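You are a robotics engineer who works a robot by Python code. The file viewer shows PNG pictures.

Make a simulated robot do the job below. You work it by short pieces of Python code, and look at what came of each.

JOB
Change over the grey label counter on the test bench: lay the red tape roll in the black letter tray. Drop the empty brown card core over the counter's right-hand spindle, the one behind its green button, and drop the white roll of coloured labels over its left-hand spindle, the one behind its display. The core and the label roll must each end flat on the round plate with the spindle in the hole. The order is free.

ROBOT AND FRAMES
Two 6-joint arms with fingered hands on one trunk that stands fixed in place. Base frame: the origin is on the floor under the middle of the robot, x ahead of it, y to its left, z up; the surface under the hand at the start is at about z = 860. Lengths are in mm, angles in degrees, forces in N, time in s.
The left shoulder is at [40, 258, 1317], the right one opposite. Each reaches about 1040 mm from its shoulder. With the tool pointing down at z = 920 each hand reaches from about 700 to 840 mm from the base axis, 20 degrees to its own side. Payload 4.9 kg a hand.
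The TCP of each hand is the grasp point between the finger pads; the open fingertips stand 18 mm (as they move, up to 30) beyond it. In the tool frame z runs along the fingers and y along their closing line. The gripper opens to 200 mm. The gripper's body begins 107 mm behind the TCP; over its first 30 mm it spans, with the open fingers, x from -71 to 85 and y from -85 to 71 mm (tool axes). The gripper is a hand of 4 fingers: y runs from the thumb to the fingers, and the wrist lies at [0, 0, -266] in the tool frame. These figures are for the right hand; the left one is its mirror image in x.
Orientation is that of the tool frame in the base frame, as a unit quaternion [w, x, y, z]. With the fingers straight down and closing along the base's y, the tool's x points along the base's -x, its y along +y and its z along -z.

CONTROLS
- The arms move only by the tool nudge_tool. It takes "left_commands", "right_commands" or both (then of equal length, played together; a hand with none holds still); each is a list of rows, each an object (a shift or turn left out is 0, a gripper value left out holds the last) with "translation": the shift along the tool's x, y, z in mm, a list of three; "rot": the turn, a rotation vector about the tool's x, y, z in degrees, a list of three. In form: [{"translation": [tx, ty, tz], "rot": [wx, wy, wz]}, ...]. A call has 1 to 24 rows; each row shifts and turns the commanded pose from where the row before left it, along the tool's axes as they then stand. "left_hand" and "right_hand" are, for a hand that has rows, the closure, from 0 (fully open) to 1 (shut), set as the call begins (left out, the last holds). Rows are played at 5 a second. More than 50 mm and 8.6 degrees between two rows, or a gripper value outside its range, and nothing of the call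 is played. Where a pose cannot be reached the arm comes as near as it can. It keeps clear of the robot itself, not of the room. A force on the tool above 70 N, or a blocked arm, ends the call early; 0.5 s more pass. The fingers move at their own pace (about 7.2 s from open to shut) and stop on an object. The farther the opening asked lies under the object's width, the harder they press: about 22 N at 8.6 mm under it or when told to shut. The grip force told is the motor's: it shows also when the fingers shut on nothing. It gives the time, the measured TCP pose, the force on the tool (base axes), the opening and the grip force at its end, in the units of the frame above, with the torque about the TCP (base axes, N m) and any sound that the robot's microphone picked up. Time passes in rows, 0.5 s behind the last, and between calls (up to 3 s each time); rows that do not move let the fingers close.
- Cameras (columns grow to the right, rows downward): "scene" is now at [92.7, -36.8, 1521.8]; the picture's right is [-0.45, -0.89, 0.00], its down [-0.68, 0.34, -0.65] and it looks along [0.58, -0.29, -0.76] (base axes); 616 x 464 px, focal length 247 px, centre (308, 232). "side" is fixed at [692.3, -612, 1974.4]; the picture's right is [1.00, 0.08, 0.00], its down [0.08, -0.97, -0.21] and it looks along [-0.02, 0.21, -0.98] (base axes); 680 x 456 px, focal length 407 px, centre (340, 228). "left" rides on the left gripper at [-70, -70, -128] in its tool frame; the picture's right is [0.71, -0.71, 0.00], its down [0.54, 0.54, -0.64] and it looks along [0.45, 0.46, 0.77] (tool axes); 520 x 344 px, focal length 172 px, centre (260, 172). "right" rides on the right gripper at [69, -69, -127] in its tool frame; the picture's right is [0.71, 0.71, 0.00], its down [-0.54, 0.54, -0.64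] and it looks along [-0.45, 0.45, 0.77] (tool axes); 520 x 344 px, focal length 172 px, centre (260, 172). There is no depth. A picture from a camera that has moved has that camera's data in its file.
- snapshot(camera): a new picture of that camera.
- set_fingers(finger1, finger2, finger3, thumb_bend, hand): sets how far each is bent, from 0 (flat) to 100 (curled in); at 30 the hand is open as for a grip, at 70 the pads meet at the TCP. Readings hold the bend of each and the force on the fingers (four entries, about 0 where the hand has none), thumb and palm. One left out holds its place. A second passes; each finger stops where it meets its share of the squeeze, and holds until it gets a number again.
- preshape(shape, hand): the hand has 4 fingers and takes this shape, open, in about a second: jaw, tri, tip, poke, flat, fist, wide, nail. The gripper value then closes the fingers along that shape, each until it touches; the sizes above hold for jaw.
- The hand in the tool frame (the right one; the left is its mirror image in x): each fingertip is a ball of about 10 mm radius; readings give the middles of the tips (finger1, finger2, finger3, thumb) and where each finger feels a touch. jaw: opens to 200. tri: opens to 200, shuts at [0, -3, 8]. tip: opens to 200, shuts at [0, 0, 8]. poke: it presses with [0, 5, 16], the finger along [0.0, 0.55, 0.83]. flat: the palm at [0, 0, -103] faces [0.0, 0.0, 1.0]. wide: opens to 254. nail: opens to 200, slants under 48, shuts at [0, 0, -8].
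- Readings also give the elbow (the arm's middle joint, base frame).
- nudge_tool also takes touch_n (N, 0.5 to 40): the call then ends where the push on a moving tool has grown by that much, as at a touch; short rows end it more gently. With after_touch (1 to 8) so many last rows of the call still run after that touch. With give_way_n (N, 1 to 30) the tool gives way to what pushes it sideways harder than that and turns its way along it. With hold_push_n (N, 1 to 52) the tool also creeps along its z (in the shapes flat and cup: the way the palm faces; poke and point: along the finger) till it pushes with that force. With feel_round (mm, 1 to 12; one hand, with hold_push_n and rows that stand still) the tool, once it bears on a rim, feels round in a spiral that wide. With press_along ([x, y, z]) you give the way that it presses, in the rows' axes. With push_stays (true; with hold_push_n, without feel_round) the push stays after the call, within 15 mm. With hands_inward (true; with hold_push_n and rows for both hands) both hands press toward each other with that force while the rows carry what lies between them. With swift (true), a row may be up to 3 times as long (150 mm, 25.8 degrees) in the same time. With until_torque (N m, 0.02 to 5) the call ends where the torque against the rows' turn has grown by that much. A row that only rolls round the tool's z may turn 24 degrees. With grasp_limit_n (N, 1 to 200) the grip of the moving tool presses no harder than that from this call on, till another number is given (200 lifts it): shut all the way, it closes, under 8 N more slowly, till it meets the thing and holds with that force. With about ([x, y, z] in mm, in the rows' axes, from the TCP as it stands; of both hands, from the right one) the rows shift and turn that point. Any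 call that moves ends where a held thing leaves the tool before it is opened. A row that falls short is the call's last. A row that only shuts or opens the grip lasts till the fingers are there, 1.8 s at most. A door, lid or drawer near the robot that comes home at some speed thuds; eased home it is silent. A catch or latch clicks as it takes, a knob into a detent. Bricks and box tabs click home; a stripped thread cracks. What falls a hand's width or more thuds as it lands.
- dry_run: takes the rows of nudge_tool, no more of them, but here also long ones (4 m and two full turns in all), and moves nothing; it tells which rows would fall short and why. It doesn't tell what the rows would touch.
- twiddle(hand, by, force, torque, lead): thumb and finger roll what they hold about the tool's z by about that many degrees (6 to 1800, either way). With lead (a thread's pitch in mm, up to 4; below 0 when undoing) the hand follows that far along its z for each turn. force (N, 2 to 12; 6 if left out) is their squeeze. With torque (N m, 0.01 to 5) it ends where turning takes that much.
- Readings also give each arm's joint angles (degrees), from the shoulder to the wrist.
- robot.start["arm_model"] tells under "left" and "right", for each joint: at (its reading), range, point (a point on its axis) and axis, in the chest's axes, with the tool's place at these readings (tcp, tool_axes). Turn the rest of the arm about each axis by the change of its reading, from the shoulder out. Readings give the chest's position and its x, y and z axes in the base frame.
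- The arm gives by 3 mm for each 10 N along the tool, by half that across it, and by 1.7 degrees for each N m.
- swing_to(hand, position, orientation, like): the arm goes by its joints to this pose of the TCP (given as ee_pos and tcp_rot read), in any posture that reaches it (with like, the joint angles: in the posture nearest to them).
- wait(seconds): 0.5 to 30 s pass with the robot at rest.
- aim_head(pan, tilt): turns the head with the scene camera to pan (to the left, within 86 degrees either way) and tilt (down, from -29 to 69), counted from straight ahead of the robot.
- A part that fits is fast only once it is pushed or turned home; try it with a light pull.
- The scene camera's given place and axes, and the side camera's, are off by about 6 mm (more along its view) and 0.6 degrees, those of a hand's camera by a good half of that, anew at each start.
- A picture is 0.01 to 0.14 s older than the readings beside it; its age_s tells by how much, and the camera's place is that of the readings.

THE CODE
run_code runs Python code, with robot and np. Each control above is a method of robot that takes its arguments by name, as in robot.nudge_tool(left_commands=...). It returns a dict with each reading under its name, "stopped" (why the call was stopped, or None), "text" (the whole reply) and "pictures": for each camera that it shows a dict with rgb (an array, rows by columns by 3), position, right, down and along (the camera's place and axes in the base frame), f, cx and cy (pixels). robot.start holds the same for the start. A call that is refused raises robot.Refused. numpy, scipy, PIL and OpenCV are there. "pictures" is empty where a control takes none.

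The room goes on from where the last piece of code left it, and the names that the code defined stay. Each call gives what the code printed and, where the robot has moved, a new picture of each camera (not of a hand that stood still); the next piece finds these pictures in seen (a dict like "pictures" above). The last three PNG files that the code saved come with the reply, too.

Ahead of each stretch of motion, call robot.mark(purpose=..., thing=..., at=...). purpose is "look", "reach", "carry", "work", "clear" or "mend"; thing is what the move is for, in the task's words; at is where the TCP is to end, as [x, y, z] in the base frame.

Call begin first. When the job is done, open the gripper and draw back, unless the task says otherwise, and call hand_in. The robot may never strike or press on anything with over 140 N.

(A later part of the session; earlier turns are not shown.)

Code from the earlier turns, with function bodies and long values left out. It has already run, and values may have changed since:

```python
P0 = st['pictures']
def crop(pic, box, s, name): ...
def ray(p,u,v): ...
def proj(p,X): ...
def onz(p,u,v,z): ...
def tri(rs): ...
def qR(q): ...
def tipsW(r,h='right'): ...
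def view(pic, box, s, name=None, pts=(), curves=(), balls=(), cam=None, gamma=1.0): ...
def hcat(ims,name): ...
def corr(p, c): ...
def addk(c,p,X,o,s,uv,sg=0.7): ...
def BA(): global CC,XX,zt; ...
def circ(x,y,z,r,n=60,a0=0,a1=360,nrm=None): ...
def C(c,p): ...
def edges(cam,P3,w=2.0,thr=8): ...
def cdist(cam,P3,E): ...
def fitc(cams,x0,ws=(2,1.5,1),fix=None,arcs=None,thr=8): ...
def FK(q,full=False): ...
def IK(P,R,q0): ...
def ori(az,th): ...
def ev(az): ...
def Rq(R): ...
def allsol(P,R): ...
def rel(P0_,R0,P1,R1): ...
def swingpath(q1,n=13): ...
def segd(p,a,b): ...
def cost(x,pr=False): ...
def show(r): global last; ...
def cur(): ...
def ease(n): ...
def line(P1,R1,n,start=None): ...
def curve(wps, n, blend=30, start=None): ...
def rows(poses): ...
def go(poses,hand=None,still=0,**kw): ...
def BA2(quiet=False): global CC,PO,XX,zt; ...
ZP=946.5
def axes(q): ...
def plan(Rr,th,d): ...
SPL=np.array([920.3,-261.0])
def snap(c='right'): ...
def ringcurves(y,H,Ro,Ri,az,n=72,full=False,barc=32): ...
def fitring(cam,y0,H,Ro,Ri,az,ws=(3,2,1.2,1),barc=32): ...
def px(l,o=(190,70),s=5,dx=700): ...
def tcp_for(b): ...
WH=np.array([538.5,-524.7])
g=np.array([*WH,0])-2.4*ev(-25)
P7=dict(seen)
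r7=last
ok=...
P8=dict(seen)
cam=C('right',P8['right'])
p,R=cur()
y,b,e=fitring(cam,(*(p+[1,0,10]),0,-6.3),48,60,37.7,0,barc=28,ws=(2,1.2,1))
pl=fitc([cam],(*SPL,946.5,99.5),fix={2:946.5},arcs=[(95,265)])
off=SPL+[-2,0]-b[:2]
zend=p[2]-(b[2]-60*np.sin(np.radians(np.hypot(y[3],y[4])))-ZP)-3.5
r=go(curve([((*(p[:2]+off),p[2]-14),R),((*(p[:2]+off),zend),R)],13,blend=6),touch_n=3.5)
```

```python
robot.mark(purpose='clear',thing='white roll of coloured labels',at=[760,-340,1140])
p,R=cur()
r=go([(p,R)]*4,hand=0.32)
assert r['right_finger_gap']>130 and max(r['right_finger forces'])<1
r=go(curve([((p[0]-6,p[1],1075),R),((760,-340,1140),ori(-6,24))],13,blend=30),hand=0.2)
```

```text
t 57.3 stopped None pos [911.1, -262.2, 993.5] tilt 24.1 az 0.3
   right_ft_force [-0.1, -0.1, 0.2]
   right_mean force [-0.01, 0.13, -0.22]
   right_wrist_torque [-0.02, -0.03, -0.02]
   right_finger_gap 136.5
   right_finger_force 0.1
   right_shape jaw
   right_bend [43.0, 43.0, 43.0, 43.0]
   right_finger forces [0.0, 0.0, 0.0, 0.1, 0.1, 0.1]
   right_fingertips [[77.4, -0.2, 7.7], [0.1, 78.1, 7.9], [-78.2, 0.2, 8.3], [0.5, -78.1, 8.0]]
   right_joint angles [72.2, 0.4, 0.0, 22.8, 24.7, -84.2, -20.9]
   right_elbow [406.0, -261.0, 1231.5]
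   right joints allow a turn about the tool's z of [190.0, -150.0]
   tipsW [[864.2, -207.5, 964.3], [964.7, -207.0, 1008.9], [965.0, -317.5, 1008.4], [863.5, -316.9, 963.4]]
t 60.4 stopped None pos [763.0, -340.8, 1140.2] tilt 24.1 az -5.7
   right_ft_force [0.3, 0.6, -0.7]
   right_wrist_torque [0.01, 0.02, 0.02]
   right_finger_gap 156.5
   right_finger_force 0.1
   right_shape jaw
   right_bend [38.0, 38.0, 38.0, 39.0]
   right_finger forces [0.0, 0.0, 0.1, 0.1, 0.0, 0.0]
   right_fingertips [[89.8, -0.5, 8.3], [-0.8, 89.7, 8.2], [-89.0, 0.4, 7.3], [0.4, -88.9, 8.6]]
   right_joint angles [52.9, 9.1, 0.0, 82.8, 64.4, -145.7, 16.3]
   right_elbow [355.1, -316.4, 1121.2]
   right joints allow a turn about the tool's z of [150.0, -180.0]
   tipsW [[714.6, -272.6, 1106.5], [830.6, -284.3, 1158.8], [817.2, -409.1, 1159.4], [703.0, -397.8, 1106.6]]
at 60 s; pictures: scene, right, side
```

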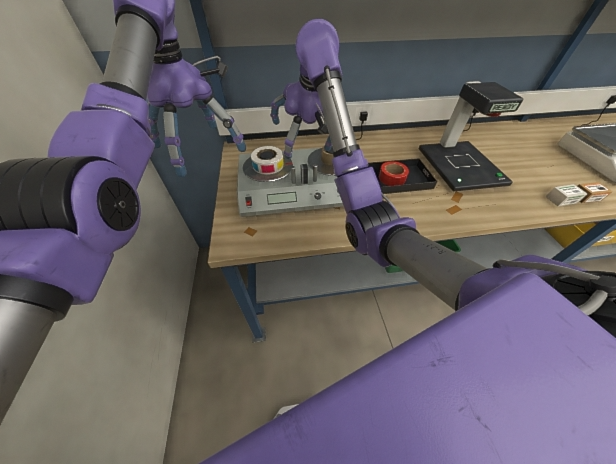

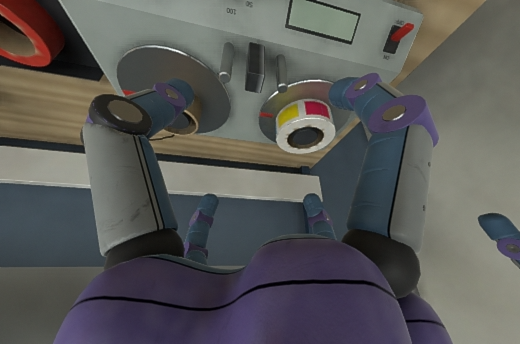

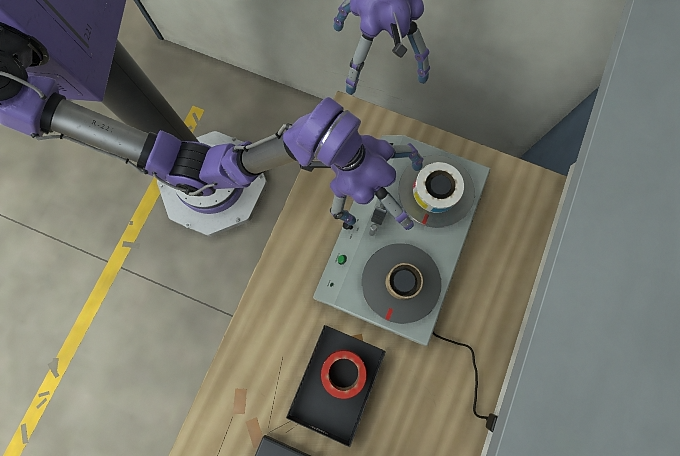

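```python
cs=[C(c,seen[c]) for c in ['side','scene','right']]
print('white top',fitc(cs,(917,-261,994.5,60)))
y,b,e=fitring(cs[2],(917,-261,994.5,0,0),48,60,37.7,15,barc=35,ws=(1.5,1,1));print('white',y.round(1),b.round(1),e)
print('core',fitc([cs[0],C('scene',P7['scene'])],(842,-509.5,995,37.7)))
print('red',fitc(cs[:2],(713,-742,909,56)))
hcat([view(cs[0],(280,140,500,456),3),view(cs[2],(250,70,360,170),7,curves=[circ(y[0],y[1],994.5,60),circ(y[0],y[1],946.5,60,a0=130,a1=260,n=20)])],'a.png')
hcat([view(P0['scene'],(230,130,450,230),3.5),view(seen['scene'],(230,130,450,230),3.5)],'b.png')
```

```text
white top (array([ 918.1, -262.4,  993.7,   60.8]), 0.2, [70, 60, 67])
white [ 9.154e+02 -2.633e+02  9.965e+02 -1.000e-01  7.000e-01] [ 914.8 -263.4  948.5] 0.19836878668884322
core (array([ 842.8, -509.2,  996.7,   37.5]), 0.11, [72, 70])
red (array([ 715.1, -744.6,  908.5,   56.3]), 0.14, [72, 68])
at 60 s; pictures: a.png, b.png
```

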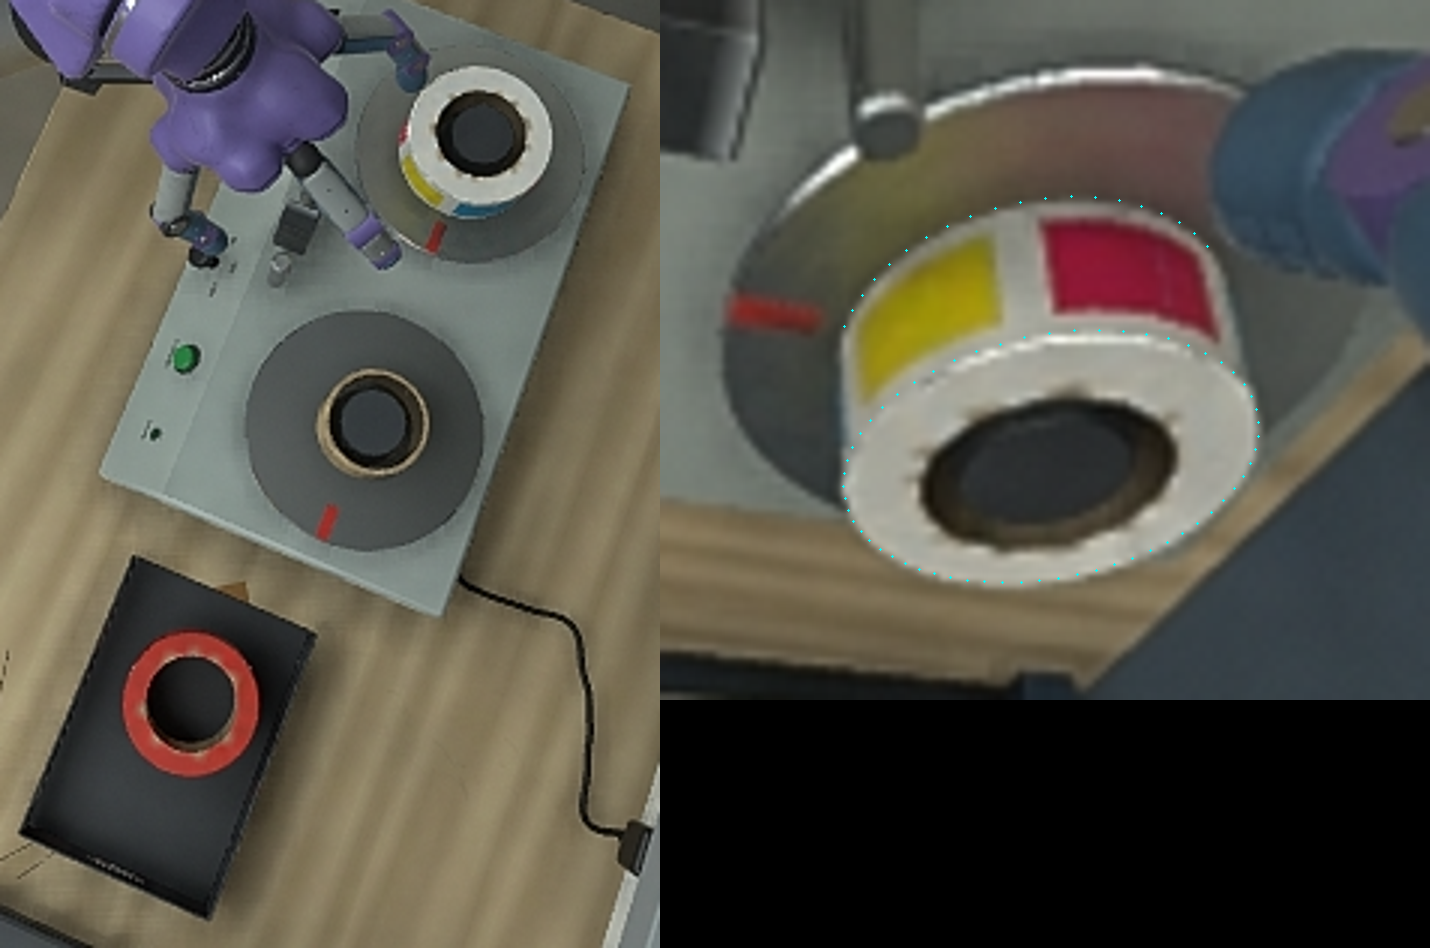

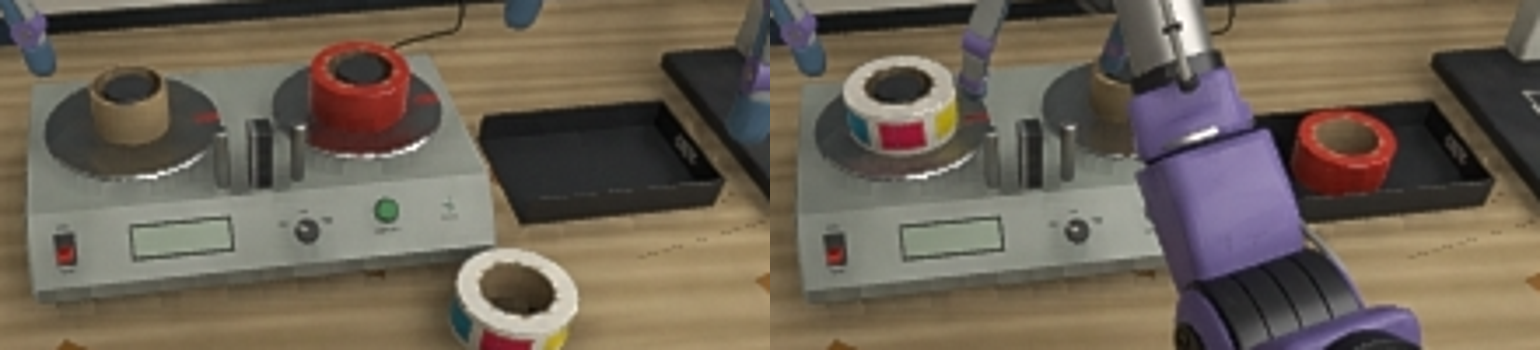

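Request:
hand_in()

```text
Handed in.
```

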